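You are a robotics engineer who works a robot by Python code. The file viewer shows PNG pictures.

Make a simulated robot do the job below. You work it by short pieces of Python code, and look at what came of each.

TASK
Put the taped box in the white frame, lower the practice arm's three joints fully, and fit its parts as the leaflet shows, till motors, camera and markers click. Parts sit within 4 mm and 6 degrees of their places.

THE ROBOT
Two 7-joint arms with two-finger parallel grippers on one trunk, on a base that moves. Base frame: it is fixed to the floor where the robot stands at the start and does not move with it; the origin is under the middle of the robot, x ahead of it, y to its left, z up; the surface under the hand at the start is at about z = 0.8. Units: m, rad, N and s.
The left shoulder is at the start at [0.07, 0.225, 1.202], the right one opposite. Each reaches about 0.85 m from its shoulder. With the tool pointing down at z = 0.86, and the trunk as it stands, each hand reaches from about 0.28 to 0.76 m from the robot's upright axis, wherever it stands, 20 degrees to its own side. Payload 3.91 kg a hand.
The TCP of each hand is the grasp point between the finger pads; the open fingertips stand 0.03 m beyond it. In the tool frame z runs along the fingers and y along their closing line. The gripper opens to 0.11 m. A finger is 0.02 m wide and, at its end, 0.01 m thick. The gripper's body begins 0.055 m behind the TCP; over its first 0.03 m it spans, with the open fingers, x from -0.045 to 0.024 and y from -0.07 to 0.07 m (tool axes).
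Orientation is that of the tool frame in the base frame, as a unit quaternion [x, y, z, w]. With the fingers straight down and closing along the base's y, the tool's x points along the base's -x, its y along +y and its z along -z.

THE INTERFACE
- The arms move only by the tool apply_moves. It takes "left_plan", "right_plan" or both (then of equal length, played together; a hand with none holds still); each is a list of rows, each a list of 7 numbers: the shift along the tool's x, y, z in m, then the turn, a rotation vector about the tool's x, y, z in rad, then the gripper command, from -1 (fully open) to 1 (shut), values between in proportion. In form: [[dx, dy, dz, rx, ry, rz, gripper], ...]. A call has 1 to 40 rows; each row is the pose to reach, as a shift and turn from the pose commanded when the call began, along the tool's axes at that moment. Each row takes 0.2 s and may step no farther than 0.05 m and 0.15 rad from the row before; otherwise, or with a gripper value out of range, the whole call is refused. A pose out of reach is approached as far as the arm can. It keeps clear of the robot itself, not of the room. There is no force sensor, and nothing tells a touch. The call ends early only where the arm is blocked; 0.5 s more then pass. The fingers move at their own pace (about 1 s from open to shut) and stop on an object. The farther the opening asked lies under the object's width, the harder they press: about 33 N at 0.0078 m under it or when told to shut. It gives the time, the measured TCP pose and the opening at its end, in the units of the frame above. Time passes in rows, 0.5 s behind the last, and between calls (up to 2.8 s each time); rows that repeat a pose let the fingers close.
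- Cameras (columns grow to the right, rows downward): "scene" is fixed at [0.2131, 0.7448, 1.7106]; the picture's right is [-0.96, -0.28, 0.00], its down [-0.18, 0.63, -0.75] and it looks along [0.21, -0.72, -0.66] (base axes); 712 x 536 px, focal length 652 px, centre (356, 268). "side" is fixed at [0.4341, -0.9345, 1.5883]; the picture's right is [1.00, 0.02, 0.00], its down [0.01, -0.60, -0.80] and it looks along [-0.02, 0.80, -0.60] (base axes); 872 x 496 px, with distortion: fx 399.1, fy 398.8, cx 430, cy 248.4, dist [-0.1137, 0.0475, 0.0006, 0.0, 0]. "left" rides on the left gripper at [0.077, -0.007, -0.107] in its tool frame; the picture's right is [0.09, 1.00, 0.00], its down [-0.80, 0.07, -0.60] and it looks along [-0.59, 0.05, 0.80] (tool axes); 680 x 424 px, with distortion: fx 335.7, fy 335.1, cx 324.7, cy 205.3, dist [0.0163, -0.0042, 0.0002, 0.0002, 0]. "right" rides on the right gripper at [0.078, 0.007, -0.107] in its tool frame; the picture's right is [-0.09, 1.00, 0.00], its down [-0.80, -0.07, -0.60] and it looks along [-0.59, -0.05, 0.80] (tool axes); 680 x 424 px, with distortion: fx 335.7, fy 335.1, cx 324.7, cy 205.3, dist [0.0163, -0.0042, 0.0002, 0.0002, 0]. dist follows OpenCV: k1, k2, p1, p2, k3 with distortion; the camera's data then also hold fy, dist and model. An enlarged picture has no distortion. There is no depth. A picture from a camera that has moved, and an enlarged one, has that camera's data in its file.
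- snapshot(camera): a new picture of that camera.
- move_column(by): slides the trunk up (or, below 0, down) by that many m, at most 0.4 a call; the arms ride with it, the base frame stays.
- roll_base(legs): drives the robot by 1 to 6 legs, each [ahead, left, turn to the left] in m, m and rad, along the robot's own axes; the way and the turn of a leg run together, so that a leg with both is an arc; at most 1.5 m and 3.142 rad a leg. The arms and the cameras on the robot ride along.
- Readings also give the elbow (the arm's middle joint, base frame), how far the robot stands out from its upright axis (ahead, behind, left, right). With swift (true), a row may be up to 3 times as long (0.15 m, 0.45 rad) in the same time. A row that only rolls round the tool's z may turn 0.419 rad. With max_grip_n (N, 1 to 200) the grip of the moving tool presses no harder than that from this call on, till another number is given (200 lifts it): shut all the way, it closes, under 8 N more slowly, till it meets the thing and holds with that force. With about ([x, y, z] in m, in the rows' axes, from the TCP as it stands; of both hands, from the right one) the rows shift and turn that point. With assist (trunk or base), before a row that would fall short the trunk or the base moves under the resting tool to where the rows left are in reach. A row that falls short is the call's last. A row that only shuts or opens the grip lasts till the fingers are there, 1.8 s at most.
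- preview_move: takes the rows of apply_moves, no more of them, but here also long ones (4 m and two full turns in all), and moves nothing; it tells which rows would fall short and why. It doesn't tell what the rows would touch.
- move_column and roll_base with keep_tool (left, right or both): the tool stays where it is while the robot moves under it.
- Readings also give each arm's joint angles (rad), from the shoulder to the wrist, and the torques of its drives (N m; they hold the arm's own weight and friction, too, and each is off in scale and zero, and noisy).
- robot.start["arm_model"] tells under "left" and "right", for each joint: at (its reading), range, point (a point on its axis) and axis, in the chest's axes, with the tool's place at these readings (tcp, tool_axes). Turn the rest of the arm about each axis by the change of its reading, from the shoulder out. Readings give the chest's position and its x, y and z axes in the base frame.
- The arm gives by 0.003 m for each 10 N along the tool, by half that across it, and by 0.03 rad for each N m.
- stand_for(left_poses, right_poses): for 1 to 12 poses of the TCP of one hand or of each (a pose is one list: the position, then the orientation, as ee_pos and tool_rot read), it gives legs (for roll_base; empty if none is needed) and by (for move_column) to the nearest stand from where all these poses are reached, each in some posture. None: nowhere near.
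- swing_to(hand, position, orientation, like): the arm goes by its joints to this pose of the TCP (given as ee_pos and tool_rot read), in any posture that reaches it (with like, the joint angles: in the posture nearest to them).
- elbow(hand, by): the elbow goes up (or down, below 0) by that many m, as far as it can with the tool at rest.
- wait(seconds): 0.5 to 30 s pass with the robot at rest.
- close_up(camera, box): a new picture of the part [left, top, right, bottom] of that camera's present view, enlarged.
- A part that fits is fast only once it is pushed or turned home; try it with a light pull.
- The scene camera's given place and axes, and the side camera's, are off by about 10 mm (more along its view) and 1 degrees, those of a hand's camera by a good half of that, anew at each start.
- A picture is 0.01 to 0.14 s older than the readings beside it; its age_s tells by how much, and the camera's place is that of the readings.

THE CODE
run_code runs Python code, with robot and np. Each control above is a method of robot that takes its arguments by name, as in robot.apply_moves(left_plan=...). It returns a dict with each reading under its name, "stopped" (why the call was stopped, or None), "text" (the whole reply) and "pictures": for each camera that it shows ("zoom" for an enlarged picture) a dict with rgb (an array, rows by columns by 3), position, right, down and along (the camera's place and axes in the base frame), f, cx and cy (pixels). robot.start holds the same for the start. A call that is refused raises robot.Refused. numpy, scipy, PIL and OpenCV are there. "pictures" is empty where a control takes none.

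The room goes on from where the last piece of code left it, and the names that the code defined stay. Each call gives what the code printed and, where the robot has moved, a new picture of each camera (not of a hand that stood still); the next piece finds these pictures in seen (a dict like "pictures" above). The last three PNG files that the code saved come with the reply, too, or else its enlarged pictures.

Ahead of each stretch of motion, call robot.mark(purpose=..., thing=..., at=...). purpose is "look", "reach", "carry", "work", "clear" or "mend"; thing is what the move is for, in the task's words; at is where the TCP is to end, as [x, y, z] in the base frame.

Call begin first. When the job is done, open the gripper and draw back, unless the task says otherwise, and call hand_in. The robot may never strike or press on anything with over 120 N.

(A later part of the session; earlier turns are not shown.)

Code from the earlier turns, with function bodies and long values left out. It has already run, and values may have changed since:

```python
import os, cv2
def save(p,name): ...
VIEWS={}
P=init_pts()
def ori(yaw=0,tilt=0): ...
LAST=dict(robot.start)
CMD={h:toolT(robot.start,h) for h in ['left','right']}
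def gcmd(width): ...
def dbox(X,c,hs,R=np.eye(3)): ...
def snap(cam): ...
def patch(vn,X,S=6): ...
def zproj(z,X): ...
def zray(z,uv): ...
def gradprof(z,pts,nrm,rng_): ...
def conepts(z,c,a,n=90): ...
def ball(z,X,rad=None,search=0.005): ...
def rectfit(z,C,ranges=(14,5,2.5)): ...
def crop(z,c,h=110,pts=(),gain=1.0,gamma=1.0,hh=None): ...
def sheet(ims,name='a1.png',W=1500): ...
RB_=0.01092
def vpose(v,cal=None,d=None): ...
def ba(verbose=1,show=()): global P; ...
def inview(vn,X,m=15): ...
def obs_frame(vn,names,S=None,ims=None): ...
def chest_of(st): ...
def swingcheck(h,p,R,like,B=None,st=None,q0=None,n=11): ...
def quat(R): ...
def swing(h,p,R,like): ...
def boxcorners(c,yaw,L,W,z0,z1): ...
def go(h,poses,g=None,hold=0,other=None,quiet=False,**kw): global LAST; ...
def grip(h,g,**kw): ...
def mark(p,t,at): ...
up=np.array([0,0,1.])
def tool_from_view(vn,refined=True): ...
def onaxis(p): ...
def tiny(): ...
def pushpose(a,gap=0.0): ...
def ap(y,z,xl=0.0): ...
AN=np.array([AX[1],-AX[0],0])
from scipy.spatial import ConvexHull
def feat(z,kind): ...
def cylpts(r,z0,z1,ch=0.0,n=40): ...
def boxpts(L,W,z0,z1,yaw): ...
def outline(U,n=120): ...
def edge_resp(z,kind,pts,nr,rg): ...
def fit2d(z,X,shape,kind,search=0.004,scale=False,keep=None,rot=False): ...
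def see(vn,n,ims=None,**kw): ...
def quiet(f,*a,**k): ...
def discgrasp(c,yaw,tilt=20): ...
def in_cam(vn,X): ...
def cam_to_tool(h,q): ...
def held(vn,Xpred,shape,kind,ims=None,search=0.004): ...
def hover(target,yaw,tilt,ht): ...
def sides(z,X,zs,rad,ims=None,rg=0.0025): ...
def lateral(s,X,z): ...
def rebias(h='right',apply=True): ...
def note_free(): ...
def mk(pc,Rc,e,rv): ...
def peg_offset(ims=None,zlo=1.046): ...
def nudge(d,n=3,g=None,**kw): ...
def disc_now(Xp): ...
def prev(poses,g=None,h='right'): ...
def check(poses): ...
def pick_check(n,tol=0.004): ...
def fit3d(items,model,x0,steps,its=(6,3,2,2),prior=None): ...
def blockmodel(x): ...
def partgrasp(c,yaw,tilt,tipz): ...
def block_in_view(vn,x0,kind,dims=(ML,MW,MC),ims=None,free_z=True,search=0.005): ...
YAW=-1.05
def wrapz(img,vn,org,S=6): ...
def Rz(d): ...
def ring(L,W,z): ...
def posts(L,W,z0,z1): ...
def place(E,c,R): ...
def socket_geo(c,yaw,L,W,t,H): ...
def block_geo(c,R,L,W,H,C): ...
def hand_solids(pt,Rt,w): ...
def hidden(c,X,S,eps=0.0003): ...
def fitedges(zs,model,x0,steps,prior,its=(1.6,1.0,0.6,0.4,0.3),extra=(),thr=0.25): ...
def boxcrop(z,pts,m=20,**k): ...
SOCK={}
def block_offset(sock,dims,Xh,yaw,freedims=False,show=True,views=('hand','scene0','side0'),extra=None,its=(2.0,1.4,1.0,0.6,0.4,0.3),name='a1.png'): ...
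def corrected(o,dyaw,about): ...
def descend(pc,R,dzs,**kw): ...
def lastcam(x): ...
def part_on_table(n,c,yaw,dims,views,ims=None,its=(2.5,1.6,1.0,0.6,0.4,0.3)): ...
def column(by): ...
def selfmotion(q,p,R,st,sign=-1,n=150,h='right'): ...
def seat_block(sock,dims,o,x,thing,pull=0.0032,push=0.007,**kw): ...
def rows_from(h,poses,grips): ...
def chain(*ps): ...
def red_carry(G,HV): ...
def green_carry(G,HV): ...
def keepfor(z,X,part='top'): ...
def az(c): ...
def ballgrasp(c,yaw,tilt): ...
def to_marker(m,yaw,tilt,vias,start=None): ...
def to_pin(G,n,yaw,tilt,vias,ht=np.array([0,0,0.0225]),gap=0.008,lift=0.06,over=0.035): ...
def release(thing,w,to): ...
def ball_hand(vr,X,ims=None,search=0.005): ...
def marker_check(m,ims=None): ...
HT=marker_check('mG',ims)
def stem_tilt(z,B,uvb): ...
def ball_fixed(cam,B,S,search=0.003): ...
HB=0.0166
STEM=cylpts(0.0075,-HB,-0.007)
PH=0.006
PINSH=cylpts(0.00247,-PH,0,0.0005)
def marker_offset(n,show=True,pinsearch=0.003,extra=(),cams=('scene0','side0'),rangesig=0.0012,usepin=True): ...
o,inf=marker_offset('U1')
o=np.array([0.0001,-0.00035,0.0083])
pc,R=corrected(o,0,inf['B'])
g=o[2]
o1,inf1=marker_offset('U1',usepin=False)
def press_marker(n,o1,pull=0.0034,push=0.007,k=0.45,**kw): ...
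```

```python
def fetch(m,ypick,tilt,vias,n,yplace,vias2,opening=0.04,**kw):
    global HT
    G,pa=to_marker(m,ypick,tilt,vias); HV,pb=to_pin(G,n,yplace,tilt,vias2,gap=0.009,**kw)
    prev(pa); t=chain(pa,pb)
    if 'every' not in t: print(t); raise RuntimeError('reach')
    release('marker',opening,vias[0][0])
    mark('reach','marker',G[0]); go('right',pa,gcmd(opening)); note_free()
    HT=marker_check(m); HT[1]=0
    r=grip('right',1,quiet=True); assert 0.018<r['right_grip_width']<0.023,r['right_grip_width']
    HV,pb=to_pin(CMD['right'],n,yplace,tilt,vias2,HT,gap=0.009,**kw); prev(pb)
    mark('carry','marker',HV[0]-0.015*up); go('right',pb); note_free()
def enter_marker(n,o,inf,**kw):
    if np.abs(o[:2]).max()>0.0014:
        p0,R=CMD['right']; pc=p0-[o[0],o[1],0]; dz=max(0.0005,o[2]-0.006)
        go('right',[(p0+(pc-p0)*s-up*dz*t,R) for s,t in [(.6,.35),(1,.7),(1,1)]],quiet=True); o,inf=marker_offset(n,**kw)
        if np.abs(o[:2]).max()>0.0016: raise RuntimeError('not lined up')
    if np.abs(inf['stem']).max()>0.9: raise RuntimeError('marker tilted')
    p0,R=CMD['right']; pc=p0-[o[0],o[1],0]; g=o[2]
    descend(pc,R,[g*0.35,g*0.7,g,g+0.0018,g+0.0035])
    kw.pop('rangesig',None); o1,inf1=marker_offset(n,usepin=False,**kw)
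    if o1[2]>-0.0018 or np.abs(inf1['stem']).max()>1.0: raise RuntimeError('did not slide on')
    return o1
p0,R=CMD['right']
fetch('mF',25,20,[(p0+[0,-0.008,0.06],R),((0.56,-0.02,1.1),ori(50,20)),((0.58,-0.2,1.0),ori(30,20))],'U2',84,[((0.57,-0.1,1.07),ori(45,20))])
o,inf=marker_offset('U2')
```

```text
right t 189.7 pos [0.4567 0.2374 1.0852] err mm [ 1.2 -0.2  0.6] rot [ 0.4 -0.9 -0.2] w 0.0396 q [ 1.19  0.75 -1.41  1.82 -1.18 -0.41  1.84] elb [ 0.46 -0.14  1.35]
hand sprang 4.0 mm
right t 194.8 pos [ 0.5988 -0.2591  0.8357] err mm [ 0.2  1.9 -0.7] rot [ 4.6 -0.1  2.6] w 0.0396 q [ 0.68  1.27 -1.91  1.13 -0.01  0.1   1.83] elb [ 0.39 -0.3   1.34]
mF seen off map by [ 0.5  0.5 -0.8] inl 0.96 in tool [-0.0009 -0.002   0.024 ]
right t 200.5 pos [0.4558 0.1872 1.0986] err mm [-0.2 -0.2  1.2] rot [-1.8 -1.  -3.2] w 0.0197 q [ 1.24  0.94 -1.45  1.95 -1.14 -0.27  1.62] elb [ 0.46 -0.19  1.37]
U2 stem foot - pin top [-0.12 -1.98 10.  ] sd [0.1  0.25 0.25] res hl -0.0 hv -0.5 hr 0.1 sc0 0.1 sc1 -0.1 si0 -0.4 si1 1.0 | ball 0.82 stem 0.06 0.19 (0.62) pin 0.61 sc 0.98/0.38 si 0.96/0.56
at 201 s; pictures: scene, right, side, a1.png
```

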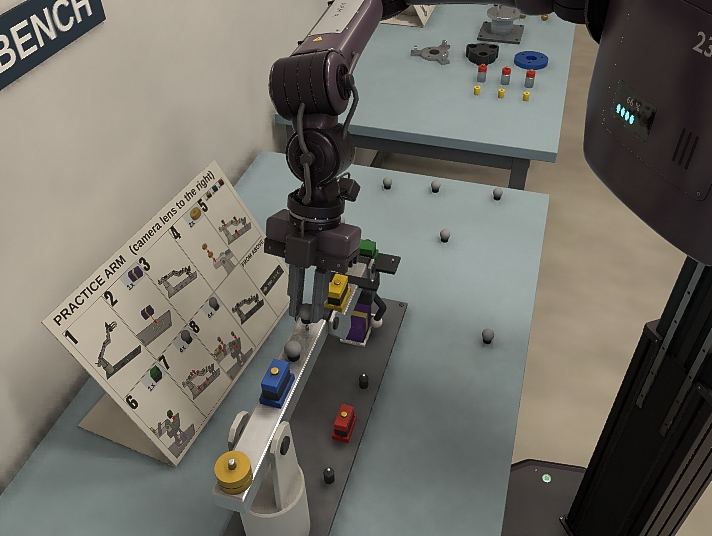

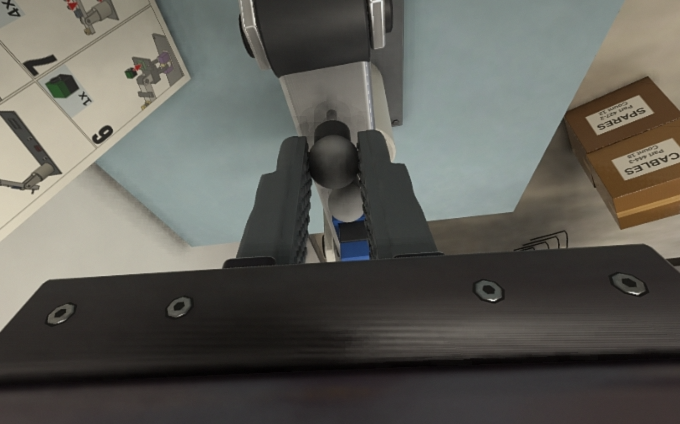

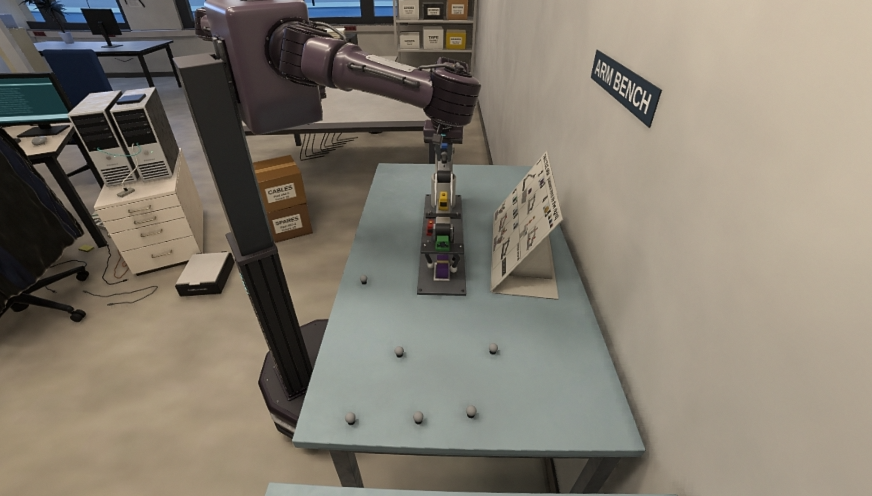

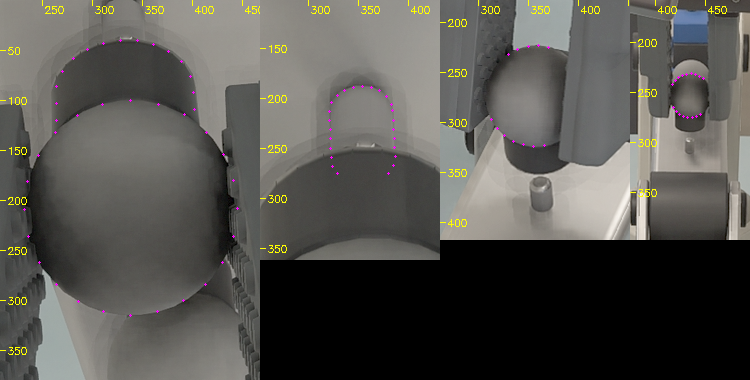

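```python
for n in ['U1','U2']: P[n]=P[n]+[-0.0002,0.0009,0.001]
PH=0.0068; PINSH=cylpts(0.00247,-PH,0,0.0005)
o,inf=marker_offset('U2',show=False)
o1=enter_marker('U2',o,inf)
o3,i3,SEAT=press_marker('U2',o1)
```

```text
U2 stem foot - pin top [-0.18 -2.45  9.38] sd [0.1  0.26 0.25] res hl -0.0 hv -0.3 hr 0.1 sc0 -0.0 sc1 -0.1 si0 -0.0 si1 0.5 | ball 0.86 stem 0.07 0.19 (0.60) pin 0.67 sc 0.88/0.40 si 0.93/0.57
U2 stem foot - pin top [ 0.16 -0.24  5.09] sd [0.1  0.25 0.25] res hl 0.0 hv -0.2 hr -0.3 sc0 -0.1 sc1 -0.0 si0 -0.1 si1 0.3 | ball 0.83 stem 0.08 0.20 (0.60) pin 0.80 sc 0.87/0.42 si 0.94/0.56
right t 202.8 pos [0.4564 0.1902 1.0856] err mm [0.4 0.1 0.2] rot [-1.8 -1.  -3.2] w 0.0197 q [ 1.21  0.92 -1.46  1.92 -1.11 -0.29  1.59] elb [ 0.46 -0.18  1.36]
U2 stem foot - pin top [-0.17  0.72 -4.52] sd [0.31 0.36 0.35] res hl -0.5 hv -0.2 hr -0.8 sc0 0.0 sc1 0.0 si0 -0.1 si1 0.1 | ball 0.78 stem 0.36 0.38 (0.79) sc 0.93/0.43 si 0.82/0.53
right t 204.0 pos [0.4559 0.1901 1.0831] err mm [-0.2  0.4  7. ] rot [ 3.9 -3.3 -7.8] w 0.0197 q [ 1.21  0.93 -1.46  1.92 -1.1  -0.29  1.58] elb [ 0.46 -0.19  1.36]
U2 stem foot - pin top [-0.39  0.36 -6.49] sd [0.31 0.36 0.35] res hl -0.1 hv -0.1 hr -0.9 sc0 -0.0 sc1 0.0 si0 -0.1 si1 0.0 | ball 0.77 stem 0.13 0.15 (0.55) sc 0.94/0.43 si 0.86/0.53
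in tool [-0.0003 -0.0001  0.0242]
right t 205.3 pos [0.4558 0.1899 1.0859] err mm [-0.3  0.2 -0.6] rot [-1.8 -1.  -3.2] w 0.0197 q [ 1.21  0.93 -1.46  1.92 -1.12 -0.29  1.6 ] elb [ 0.46 -0.19  1.36]
U2 stem foot - pin top [-0.71  0.38 -2.42] sd [0.32 0.37 0.35] res hl 0.1 hv 0.1 hr -1.3 sc0 0.0 sc1 0.1 si0 0.0 si1 0.0 | ball 0.80 stem 0.39 0.26 (0.55) sc 0.83/0.43 si 0.85/0.53
in tool [-0.0003 -0.0001  0.0241] rise under pull mm 4.07, hand 2.8
at 205 s; pictures: scene, right, side, a1.png
```

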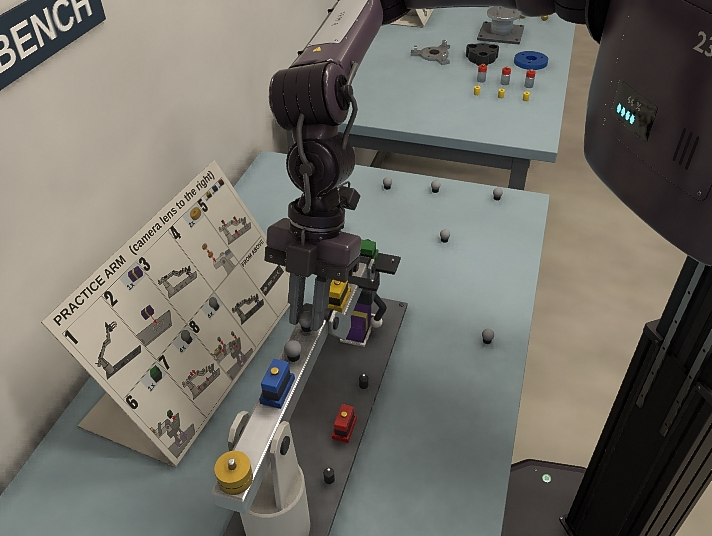

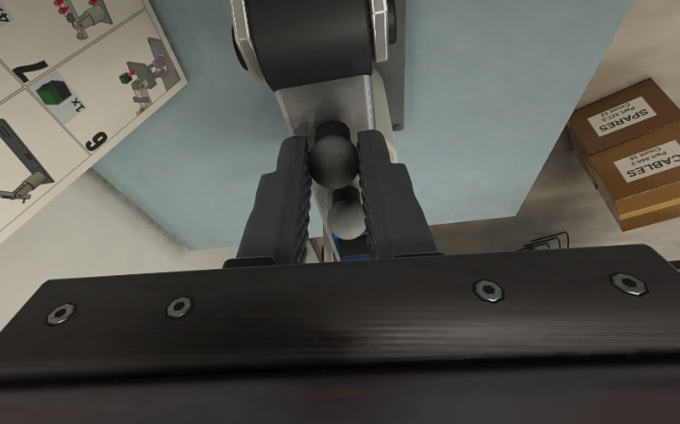

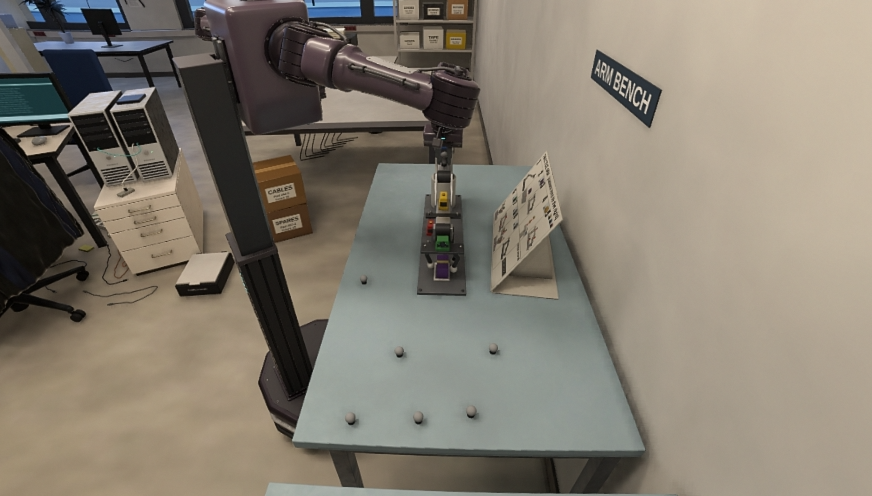

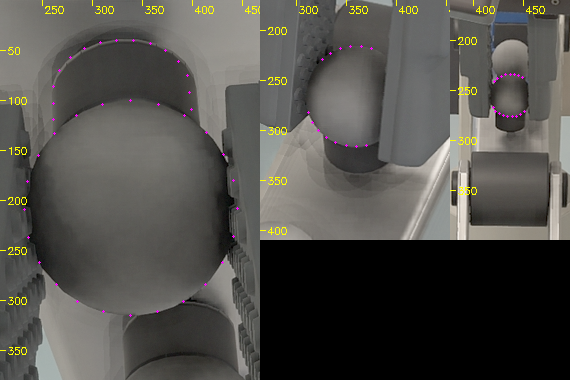

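```python
def redo_marker(n,push=0.0085,**kw):
    p0,R=CMD['right']; mark('mend','marker',p0+0.011*up)
    descend(p0,R,[-0.003,-0.007,-0.011],quiet=True)
    o,inf=marker_offset(n,show=False,**kw); mark('mend','marker',p0-0.004*up)
    o1=enter_marker(n,o,inf,**kw); kw.pop('rangesig',None)
    return press_marker(n,o1,push=push,**kw)
o3,i3,SEAT=redo_marker('U2')
```

```text
U2 stem foot - pin top [-0.41 -1.35  7.81] sd [0.1  0.26 0.26] res hl -0.0 hv -0.3 hr -0.6 sc0 -0.1 sc1 -0.0 si0 -0.2 si1 0.5 | ball 0.84 stem 0.06 0.14 (0.61) pin 0.81 sc 0.90/0.40 si 0.89/0.60
right t 207.7 pos [0.4559 0.1899 1.09  ] err mm [-0.6 -1.2  3.8] rot [ 2.1 -4.9 -6.6] w 0.0197 q [ 1.21  0.92 -1.45  1.92 -1.12 -0.29  1.6 ] elb [ 0.46 -0.18  1.36]
U2 stem foot - pin top [-0.31  1.19  0.7 ] sd [0.33 0.37 0.36] res hl 1.0 hv 0.0 hr -1.1 sc0 -0.1 sc1 0.1 si0 0.0 si1 -0.0 | ball 0.82 stem 0.06 0.14 (0.55) sc 0.76/0.43 si 0.78/0.53
Traceback (most recent call last):
  File "code93", line 8, in <module>
    o3,i3,SEAT=redo_marker('U2')
               ~~~~~~~~~~~^^^^^^
  File "code93", line 6, in redo_marker
    o1=enter_marker(n,o,inf,**kw); kw.pop('rangesig',None)
  File "code91", line 22, in enter_marker
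    if o1[2]>-0.0018 or np.abs(inf1['stem']).max()>1.0: raise RuntimeError('did not slide on')
                                                        ^^^^^^^^^^^^^^^^^^^^^^^^^^^^^^^^^^^^^^
RuntimeError: did not slide on
at 208 s; pictures: scene, right, side, a1.png
```

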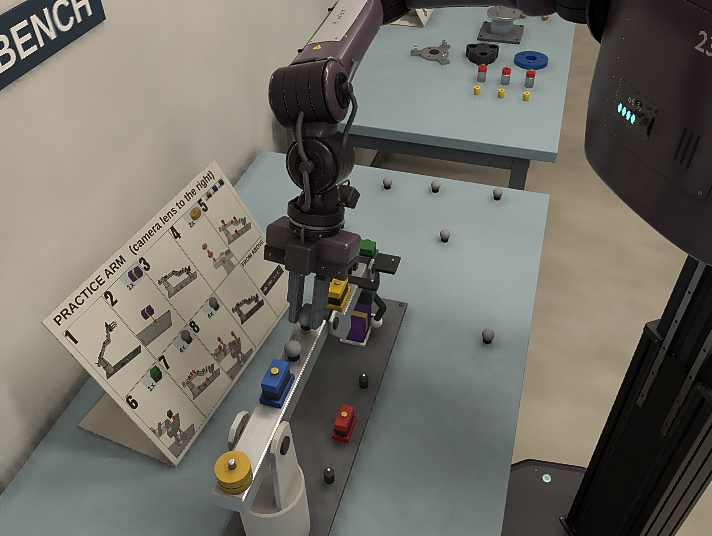

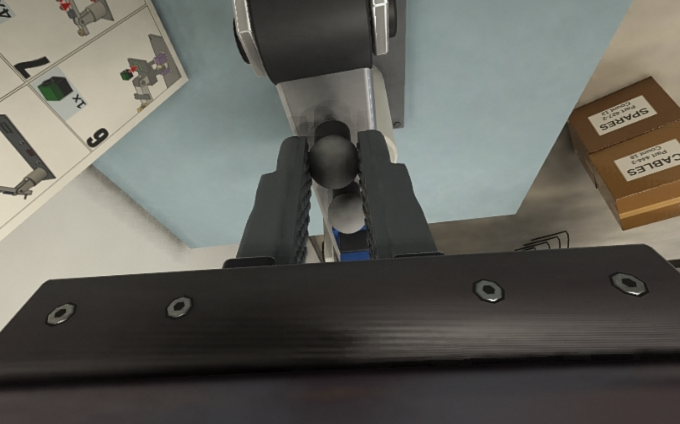

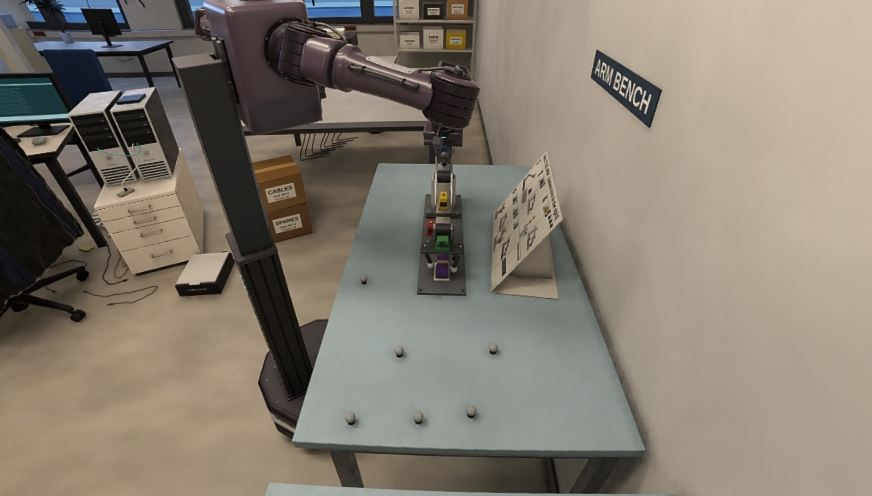

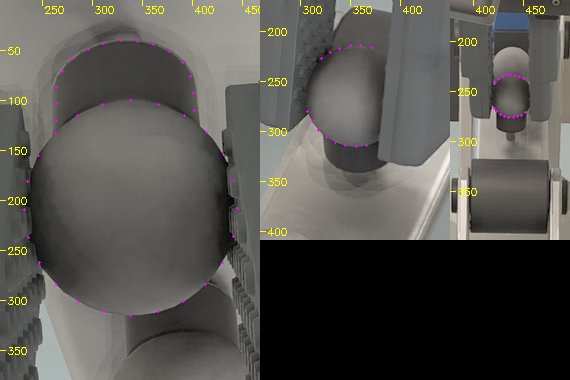

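```python
p0,R=CMD['right']; pc=p0+[0.0,-0.0011,0]
mark('mend','marker',pc-0.003*up)
go('right',[(p0+0.004*up,R),(pc+0.0055*up,R),(pc+0.004*up,R),(pc+0.002*up,R),(pc,R)])
o1,inf1=marker_offset('U2',usepin=False,show=False)
assert o1[2]<-0.0018
o3,i3,SEAT=press_marker('U2',o1,push=0.0085)
```

```text
right t 208.9 pos [0.4563 0.1918 1.0863] err mm [-0.2  1.8  0.1] rot [-4.6 -0.8 -3.2] w 0.0197 q [ 1.21  0.93 -1.45  1.92 -1.12 -0.29  1.59] elb [ 0.46 -0.19  1.37]
U2 stem foot - pin top [-0.38  1.26 -2.33] sd [0.32 0.37 0.36] res hl 0.9 hv -0.1 hr -0.4 sc0 -0.1 sc1 0.0 si0 0.1 si1 -0.0 | ball 0.81 stem 0.46 0.59 (0.47) sc 0.87/0.43 si 0.77/0.53
right t 210.1 pos [0.456  0.1907 1.0833] err mm [-0.7  1.3  9.6] rot [ 7.  -1.4 -3.2] w 0.0197 q [ 1.19  0.93 -1.45  1.91 -1.1  -0.29  1.57] elb [ 0.45 -0.19  1.36]
U2 stem foot - pin top [-0.28  0.85 -6.45] sd [0.32 0.36 0.35] res hl -0.0 hv 0.1 hr -0.3 sc0 0.0 sc1 0.0 si0 -0.0 si1 -0.0 | ball 0.77 stem 0.08 0.33 (0.59) sc 0.89/0.43 si 0.86/0.53
in tool [-0.0002 -0.0001  0.0239]
right t 211.4 pos [0.4552 0.1894 1.0869] err mm [-1.5 -0.   1.3] rot [-5.  -3.3 -5. ] w 0.0197 q [ 1.2   0.93 -1.44  1.92 -1.12 -0.29  1.59] elb [ 0.46 -0.19  1.36]
U2 stem foot - pin top [-0.07  0.8  -2.69] sd [0.31 0.36 0.35] res hl -0.5 hv -0.7 hr -0.2 sc0 -0.0 sc1 -0.0 si0 -0.2 si1 0.1 | ball 0.82 stem 0.42 0.42 (0.51) sc 0.93/0.43 si 0.83/0.53
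in tool [-0.0002 -0.0001  0.0239] rise under pull mm 3.76, hand 3.6
at 211 s; pictures: scene, side, a1.png
```

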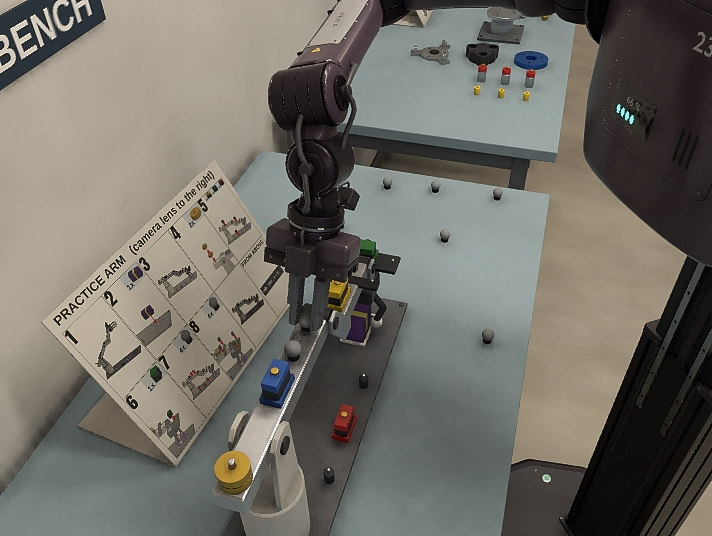

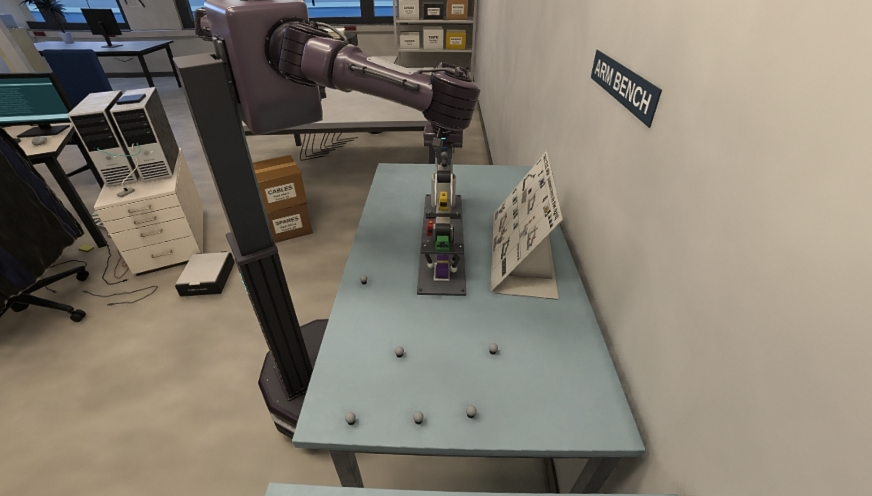

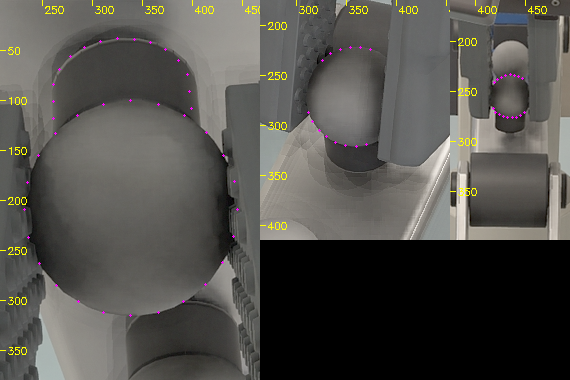

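```python
p0,R=CMD['right']; mark('mend','marker',p0+0.02*up)
descend(p0,R,[-0.005,-0.012,-0.019,-0.02,-0.015,-0.010,-0.008],quiet=True)
o,inf=marker_offset('U2',show=False); mark('mend','marker',p0-0.004*up)
o1=enter_marker('U2',o,inf)
o3,i3,SEAT=press_marker('U2',o1,push=0.0085,pull=0.0018)
```

```text
U2 stem foot - pin top [-0.29 -0.11  4.83] sd [0.1  0.26 0.26] res hl 0.0 hv -0.3 hr 0.9 sc0 -0.1 sc1 -0.1 si0 0.0 si1 0.5 | ball 0.82 stem 0.03 0.29 (0.58) pin 0.68 sc 0.90/0.39 si 0.92/0.58
right t 214.2 pos [0.4566 0.1888 1.0839] err mm [-0.4 -0.7 -1.4] rot [-3.2  0.  -0.1] w 0.0197 q [ 1.22  0.93 -1.47  1.92 -1.11 -0.28  1.6 ] elb [ 0.46 -0.19  1.36]
U2 stem foot - pin top [ 0.14  0.89 -3.41] sd [0.32 0.37 0.36] res hl -0.3 hv 0.9 hr -0.9 sc0 0.0 sc1 0.0 si0 0.0 si1 -0.1 | ball 0.80 stem 0.37 0.47 (0.75) sc 0.85/0.43 si 0.80/0.53
right t 215.3 pos [0.4573 0.1894 1.0816] err mm [0.4 0.3 8.2] rot [ 9.5 -1.8 -1.7] w 0.0197 q [ 1.21  0.93 -1.47  1.91 -1.09 -0.29  1.57] elb [ 0.45 -0.19  1.36]
U2 stem foot - pin top [-0.21  0.35 -6.42] sd [0.31 0.36 0.35] res hl -0.5 hv 0.3 hr 0.6 sc0 0.0 sc1 -0.0 si0 -0.1 si1 -0.0 | ball 0.79 stem -0.35 0.18 (0.53) sc 0.94/0.43 si 0.86/0.53
in tool [-0.0002 -0.0001  0.0239]
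right t 216.2 pos [0.4574 0.1895 1.0817] err mm [ 0.5  0.4 -2. ] rot [ 1.2 -0.9 -4.6] w 0.0197 q [ 1.21  0.93 -1.46  1.92 -1.11 -0.29  1.59] elb [ 0.45 -0.19  1.36]
U2 stem foot - pin top [-0.26  0.38 -6.44] sd [0.31 0.36 0.35] res hl 0.7 hv 0.1 hr -0.3 sc0 -0.1 sc1 0.0 si0 -0.0 si1 -0.1 | ball 0.77 stem 0.02 0.16 (0.63) sc 0.89/0.43 si 0.88/0.53
in tool [-0.0002 -0.0001  0.024 ] rise under pull mm -0.02, hand 0.1
at 216 s; pictures: scene, right, side, a1.png
```

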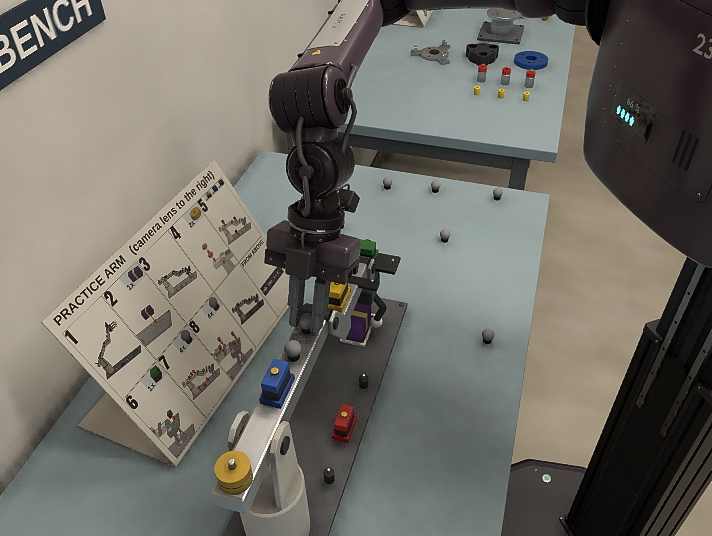

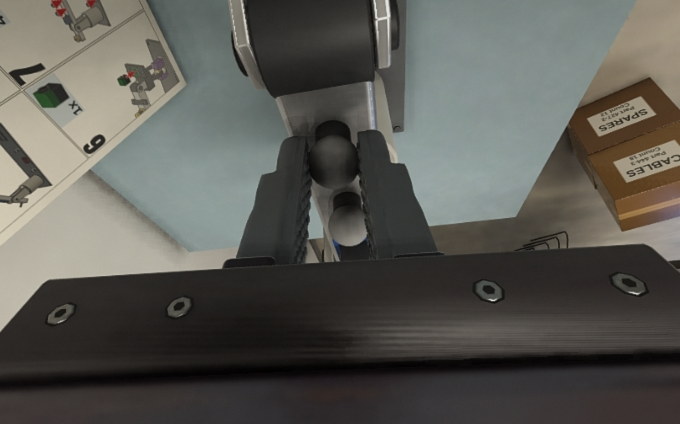

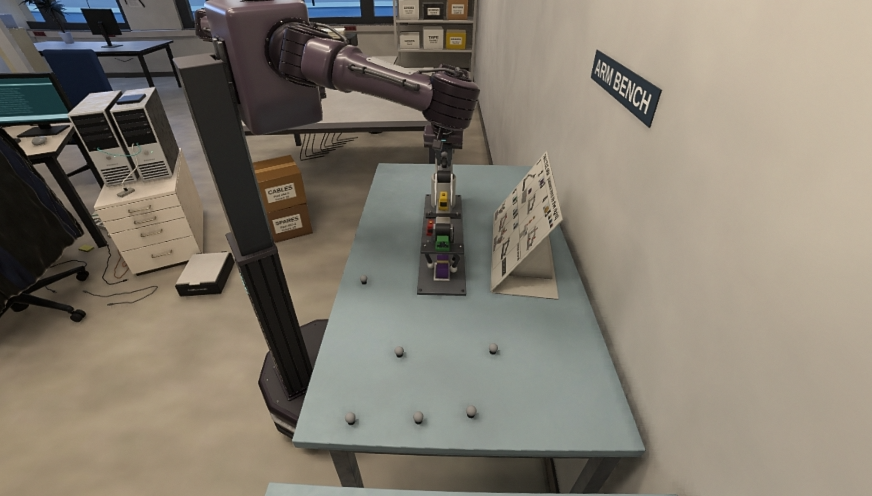

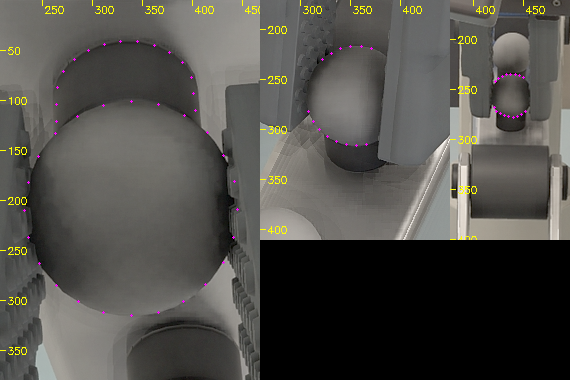

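```python
mark('work','marker',SEAT[0]+0.0034*up)
r=descend(*SEAT,[-0.0026,-0.0034])
o4,i4=marker_offset('U2',usepin=False,show=False); print('rise %.2f'%(1000*(o4-o3)[2])); tiny()
```

```text
right t 216.7 pos [0.4574 0.1896 1.0818] err mm [ 0.5  0.5 -3.5] rot [-4.9 -0.6 -4.5] w 0.0197 q [ 1.21  0.93 -1.46  1.92 -1.11 -0.29  1.59] elb [ 0.46 -0.19  1.36]
U2 stem foot - pin top [-0.25  0.41 -6.46] sd [0.31 0.36 0.35] res hl 1.0 hv 0.2 hr -0.9 sc0 -0.1 sc1 0.0 si0 0.0 si1 -0.1 | ball 0.77 stem -0.00 0.17 (0.60) sc 0.91/0.43 si 0.88/0.54
rise -0.02
at 217 s; pictures: scene, side, t.png
```

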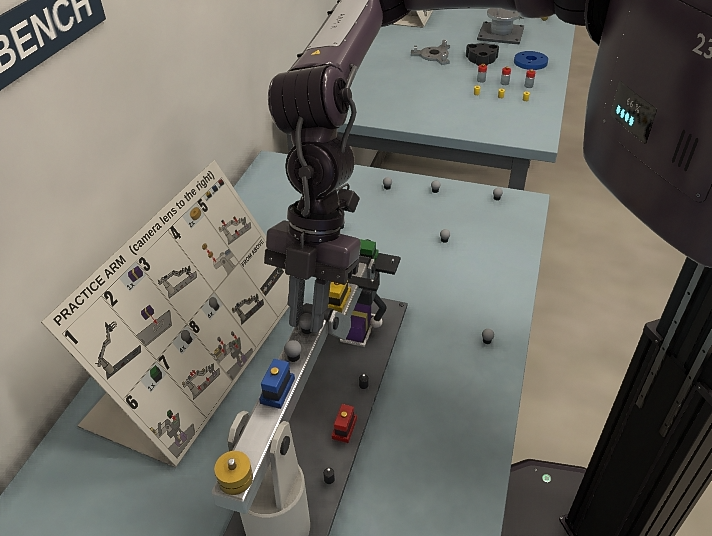

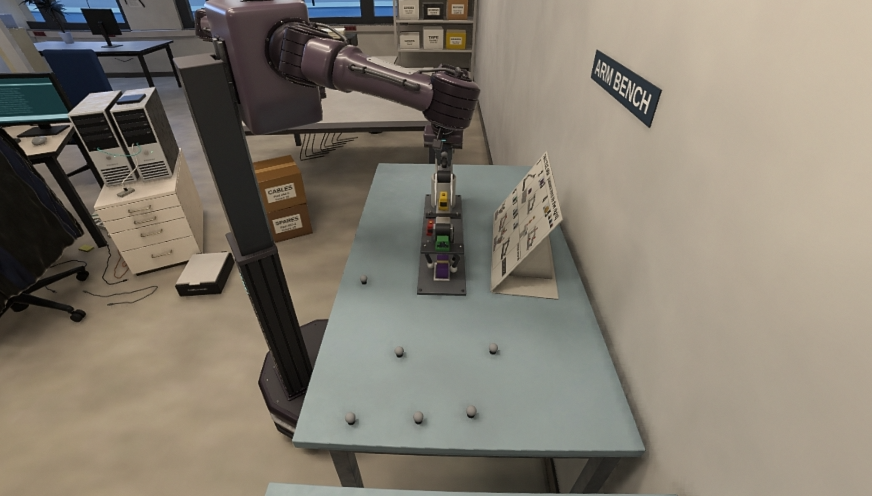

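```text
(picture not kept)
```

```python
for n in ['pR','pL']: P[n]=P[n]+[-0.0002,0.0004,0.0009]
def solid_pts(S,k=5):
    g=np.linspace(-1,1,k); G=np.array([[a,b,c] for a in g for b in g for c in g if max(abs(a),abs(b),abs(c))==1]); return np.vstack([c+(G*h)@R.T for c,h,R in S])
def hand_bulk(pt,Rt,w):
    S=[(pt+Rt@[0,0,-0.078],np.array([0.025,0.058,0.024]),Rt),(pt+Rt@[-0.034,0,-0.078],np.array([0.012,0.028,0.024]),Rt),(pt+Rt@[0,0,-0.122],np.array([0.037,0.037,0.02]),Rt),(pt+Rt@[0.088,0.007,-0.116],np.array([0.02,0.02,0.02]),Rt)]
    return S+hand_solids(pt,Rt,w)[1:]
def linkbox(a,b,hx,hz):
    a=ap(*a); b=ap(*b); d=b-a; L=np.linalg.norm(d); d/=L; return ((a+b)/2,np.array([hx,L/2,hz]),np.stack([AN,d,np.cross(AN,d)],1))
FINE={'upper':linkbox((0.162,1.028),(0.447,1.028),0.0185,0.0165),'elb':linkbox((0.178,1.043),(0.085,0.956),0.029,0.018),'fore':linkbox((0.11,0.964),(-0.044,0.964),0.0185,0.0165),'wrist':(ap(-0.0266,0.955),np.array([0.029,0.018,0.027]),Rz(YAW)),
 'palm':(ap(-0.0266,0.917),np.array([0.031,0.031,0.018]),Rz(YAW)),'pfing':(ap(-0.0266,0.865),np.array([0.05,0.03,0.04]),Rz(YAW)),'bar':(ap(0.0227,0.981),np.array([0.049,0.009,0.003]),Rz(YAW)),'plate':(ap(-0.0775,0.935),np.array([0.058,0.02,0.004]),Rz(YAW)),
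 'col':(ap(0.363,0.87),np.array([0.047,0.047,0.06]),Rz(YAW)),'red':(SOCK['red'][:3]+[0,0,0.01],np.array([0.014,0.024,0.02]),Rz(YAW)),'yel':(SOCK['yellow'][:3]+[0,0,0.01],np.array([0.014,0.024,0.02]),Rz(YAW)),'grn':(SOCK['green'][:3]+[0,0,0.006],np.array([0.0186,0.017,0.015]),Rz(YAW))}
def handclear(pose,w=0.04,skip=()):
    X=solid_pts(hand_bulk(*pose,w)); W=pose[0]-pose[1][:,2]*0.19
    return min((round(float(min(dbox(X,*s).min(),dbox(W[None],*s)[0]-0.05)),3),k) for k,s in FINE.items() if k not in skip)
def visfrac(cam,B,pose,extra=()):
    c=vpose(VIEWS[cam])[0]; d=(B-c)/np.linalg.norm(B-c); e1=np.cross(d,up); e1/=np.linalg.norm(e1); e2=np.cross(d,e1); t=np.arange(90)*2*np.pi/90
    X=B+RB_*(np.cos(t)[:,None]*e1+np.sin(t)[:,None]*e2); v=~hidden(c,X,hand_bulk(*pose,0.0197)+list(extra),eps=-0.0006); return round(v.mean(),2),round(float((np.cos(t[v])**2).sum()/45),2)
for n in ['pR','pL']:
    for tilt in [28,34]:
        out=[]
        for yw in [-30,-15,0,15,30,45]:
            B=P[n]+up*(HB+0.007); pose=ballgrasp(B,yw,tilt)
            out.append((yw,min(handclear((pose[0]+dz*up,pose[1])) for dz in (-0.014,0,0.015)),*map(float,visfrac('scene0',B,pose,FINE.values()))))
        print(n,tilt,out)
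tiny()
```

```text
pR 28 [(-30, (-0.002, 'elb'), 0.0, 0.0), (-15, (0.004, 'elb'), 0.0, 0.0), (0, (0.011, 'elb'), 0.2, 0.22), (15, (0.005, 'bar'), 0.3, 0.33), (30, (-0.003, 'bar'), 0.38, 0.42), (45, (-0.006, 'fore'), 0.39, 0.43)]
pR 34 [(-30, (0.006, 'elb'), 0.0, 0.0), (-15, (0.013, 'elb'), 0.0, 0.0), (0, (0.02, 'elb'), 0.27, 0.24), (15, (0.015, 'bar'), 0.33, 0.33), (30, (0.002, 'bar'), 0.41, 0.43), (45, (-0.002, 'bar'), 0.41, 0.44)]
pL 28 [(-30, (-0.009, 'col'), 0.0, 0.0), (-15, (-0.003, 'col'), 0.0, 0.0), (0, (0.004, 'col'), 0.22, 0.22), (15, (0.004, 'col'), 0.26, 0.33), (30, (0.009, 'col'), 0.31, 0.41), (45, (0.015, 'col'), 0.34, 0.42)]
pL 34 [(-30, (-0.007, 'col'), 0.0, 0.0), (-15, (0.002, 'col'), 0.18, 0.13), (0, (0.004, 'col'), 0.26, 0.24), (15, (0.005, 'col'), 0.28, 0.34), (30, (0.009, 'col'), 0.34, 0.43), (45, (0.015, 'col'), 0.38, 0.45)]
at 217 s; pictures: t.png
```

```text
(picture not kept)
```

```python
import inspect
a=robot.snapshot(camera='scene')['pictures']['scene']['rgb']; b=robot.snapshot(camera='side')['pictures']['side']['rgb']
save(cv2.resize(a,None,fx=2,fy=2,interpolation=cv2.INTER_CUBIC),'a1.png'); save(cv2.resize(b,None,fx=1.7,fy=1.7,interpolation=cv2.INTER_CUBIC),'a2.png')
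```

```text
at 217 s; pictures: a1.png, a2.png
```

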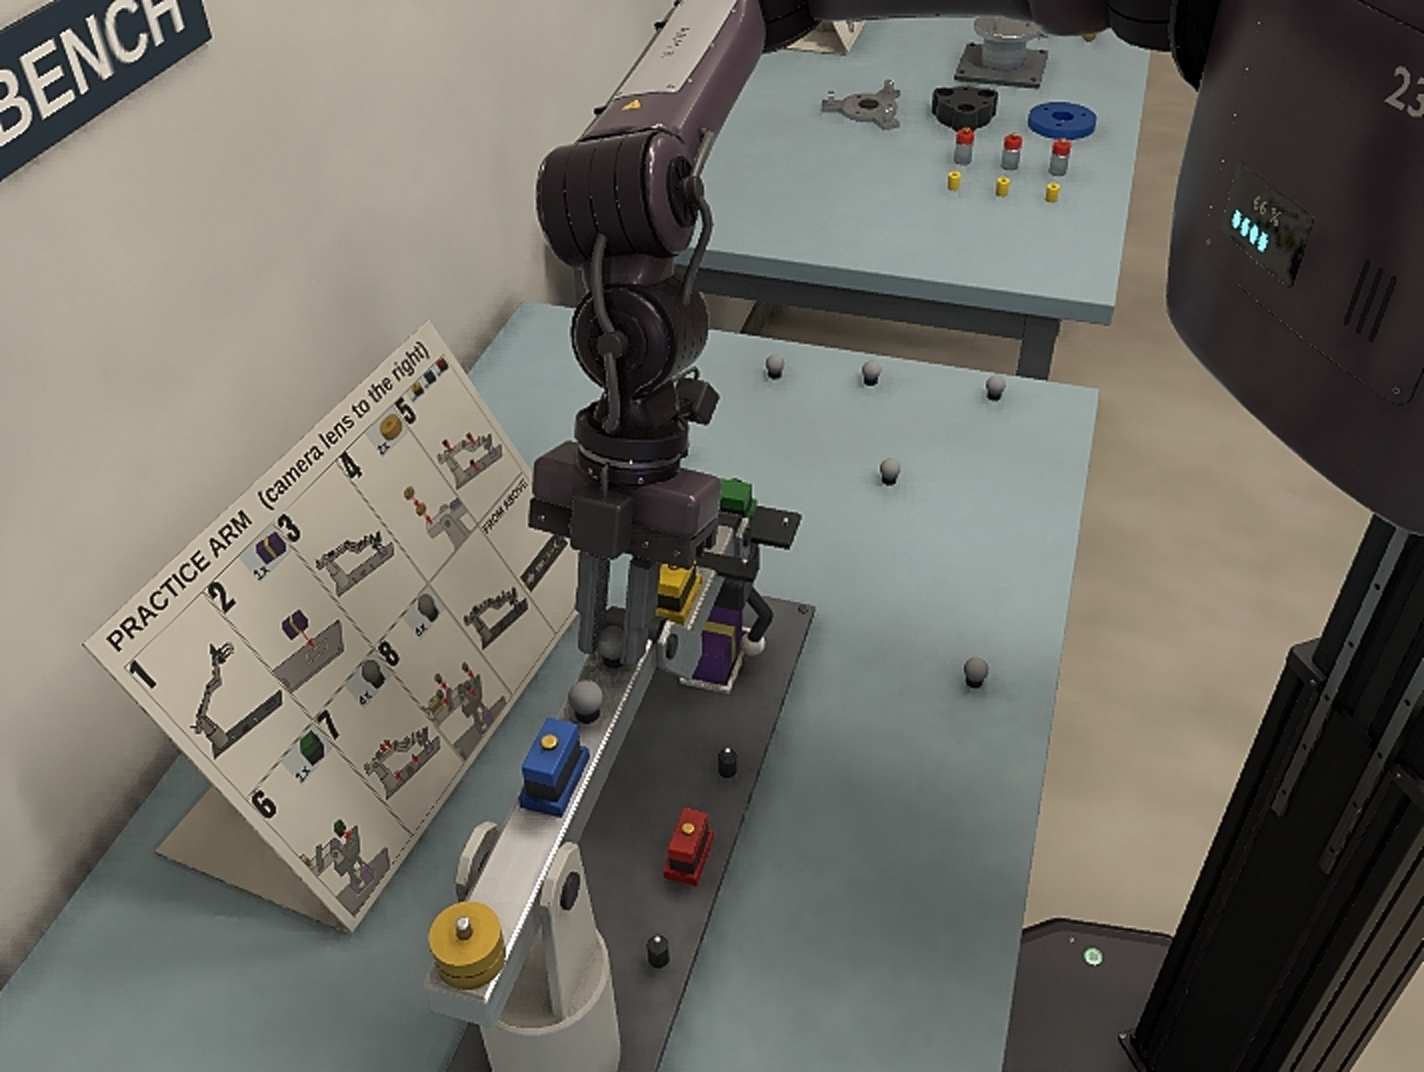

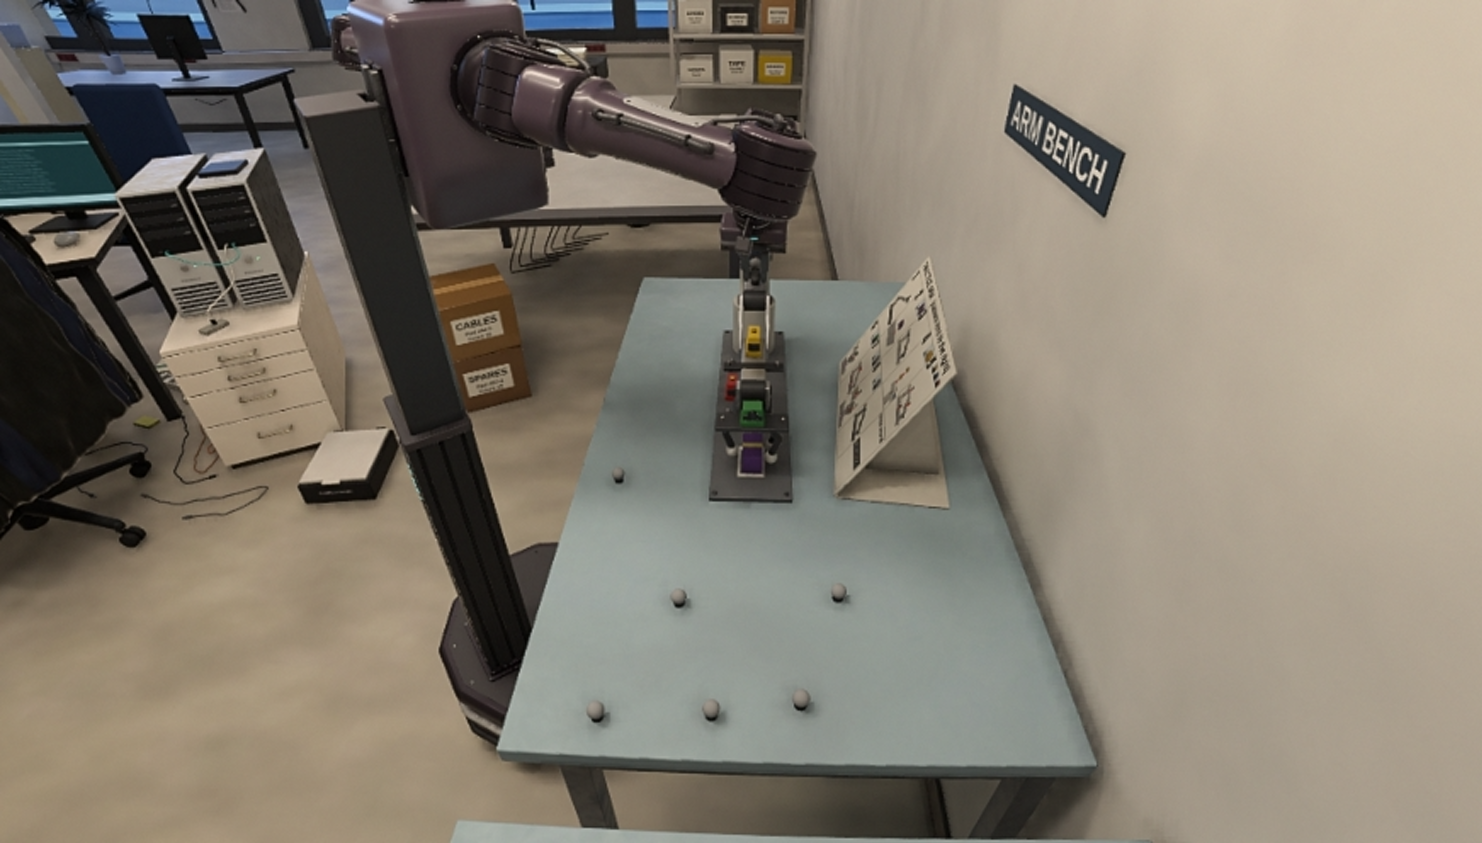

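```python
p0,R=CMD['right']
for tilt in (28,32):
  for ypick,yplace in [(75,45),(60,45),(45,45),(60,38),(45,35)]:
    vias=[(p0+[0,-0.008,0.05],R),(np.array([0.33,0.08,1.10]),ori(80,24))]
    G,pa=to_marker('mE',ypick,tilt,vias)
    v2=[(np.array([0.30,0.16,0.90]),ori(yplace+5,tilt)),(np.array([0.35,0.25,0.885]),ori(yplace,tilt))]
    HV,pb=to_pin(G,'pL',yplace,tilt,v2,gap=0.009,lift=0.05,over=0.018)
    t=chain(pa,pb)
    print(tilt,ypick,yplace,len(pa),len(pb),t[:200].replace('\n',' '),min(handclear(p,0.02) for p in pb), handclear(hover(P['pL']+up*(HB-0.0065),yplace,tilt,np.array([0,0,0.0225])),0.04))
```

```text
28 75 45 16 14 every row is in reach (0.018, 'col') (0.015, 'col')
28 60 45 16 14 every row is in reach (0.018, 'col') (0.015, 'col')
28 45 45 16 14 every row is in reach (0.018, 'col') (0.015, 'col')
28 60 38 16 14 every row is in reach (0.017, 'col') (0.012, 'col')
28 45 35 16 14 every row is in reach (0.017, 'col') (0.01, 'col')
32 75 45 16 14 every row is in reach (0.018, 'col') (0.015, 'col')
32 60 45 16 14 right hand would fall short: row 13, 14 (row 13: the arm would meet the robot's body; short by 0.032 m and 0.035 rad; another posture of the arm reaches the last pose; with assist the robot looks for  (0.018, 'col') (0.015, 'col')
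32 45 45 16 14 right hand would fall short: row 11, 12, 13, 14, 15, 16, 17, 18, 19, 20 (row 11: the arm would meet the robot's body; short by 0.025 m and 0.052 rad; another posture of the arm reaches the last pose;  (0.018, 'col') (0.015, 'col')
32 60 38 16 14 right hand would fall short: row 13, 14 (row 13: the arm would meet the robot's body; short by 0.032 m and 0.035 rad; another posture of the arm reaches the last pose; with assist the robot looks for  (0.017, 'col') (0.012, 'col')
32 45 35 16 14 right hand would fall short: row 11, 12, 13, 14, 15, 16, 17, 18, 19, 20, 21 (row 11: the arm would meet the robot's body; short by 0.025 m and 0.052 rad; another posture of the arm reaches the last po (0.017, 'col') (0.01, 'col')
at 217 s; pictures: scene, side
```

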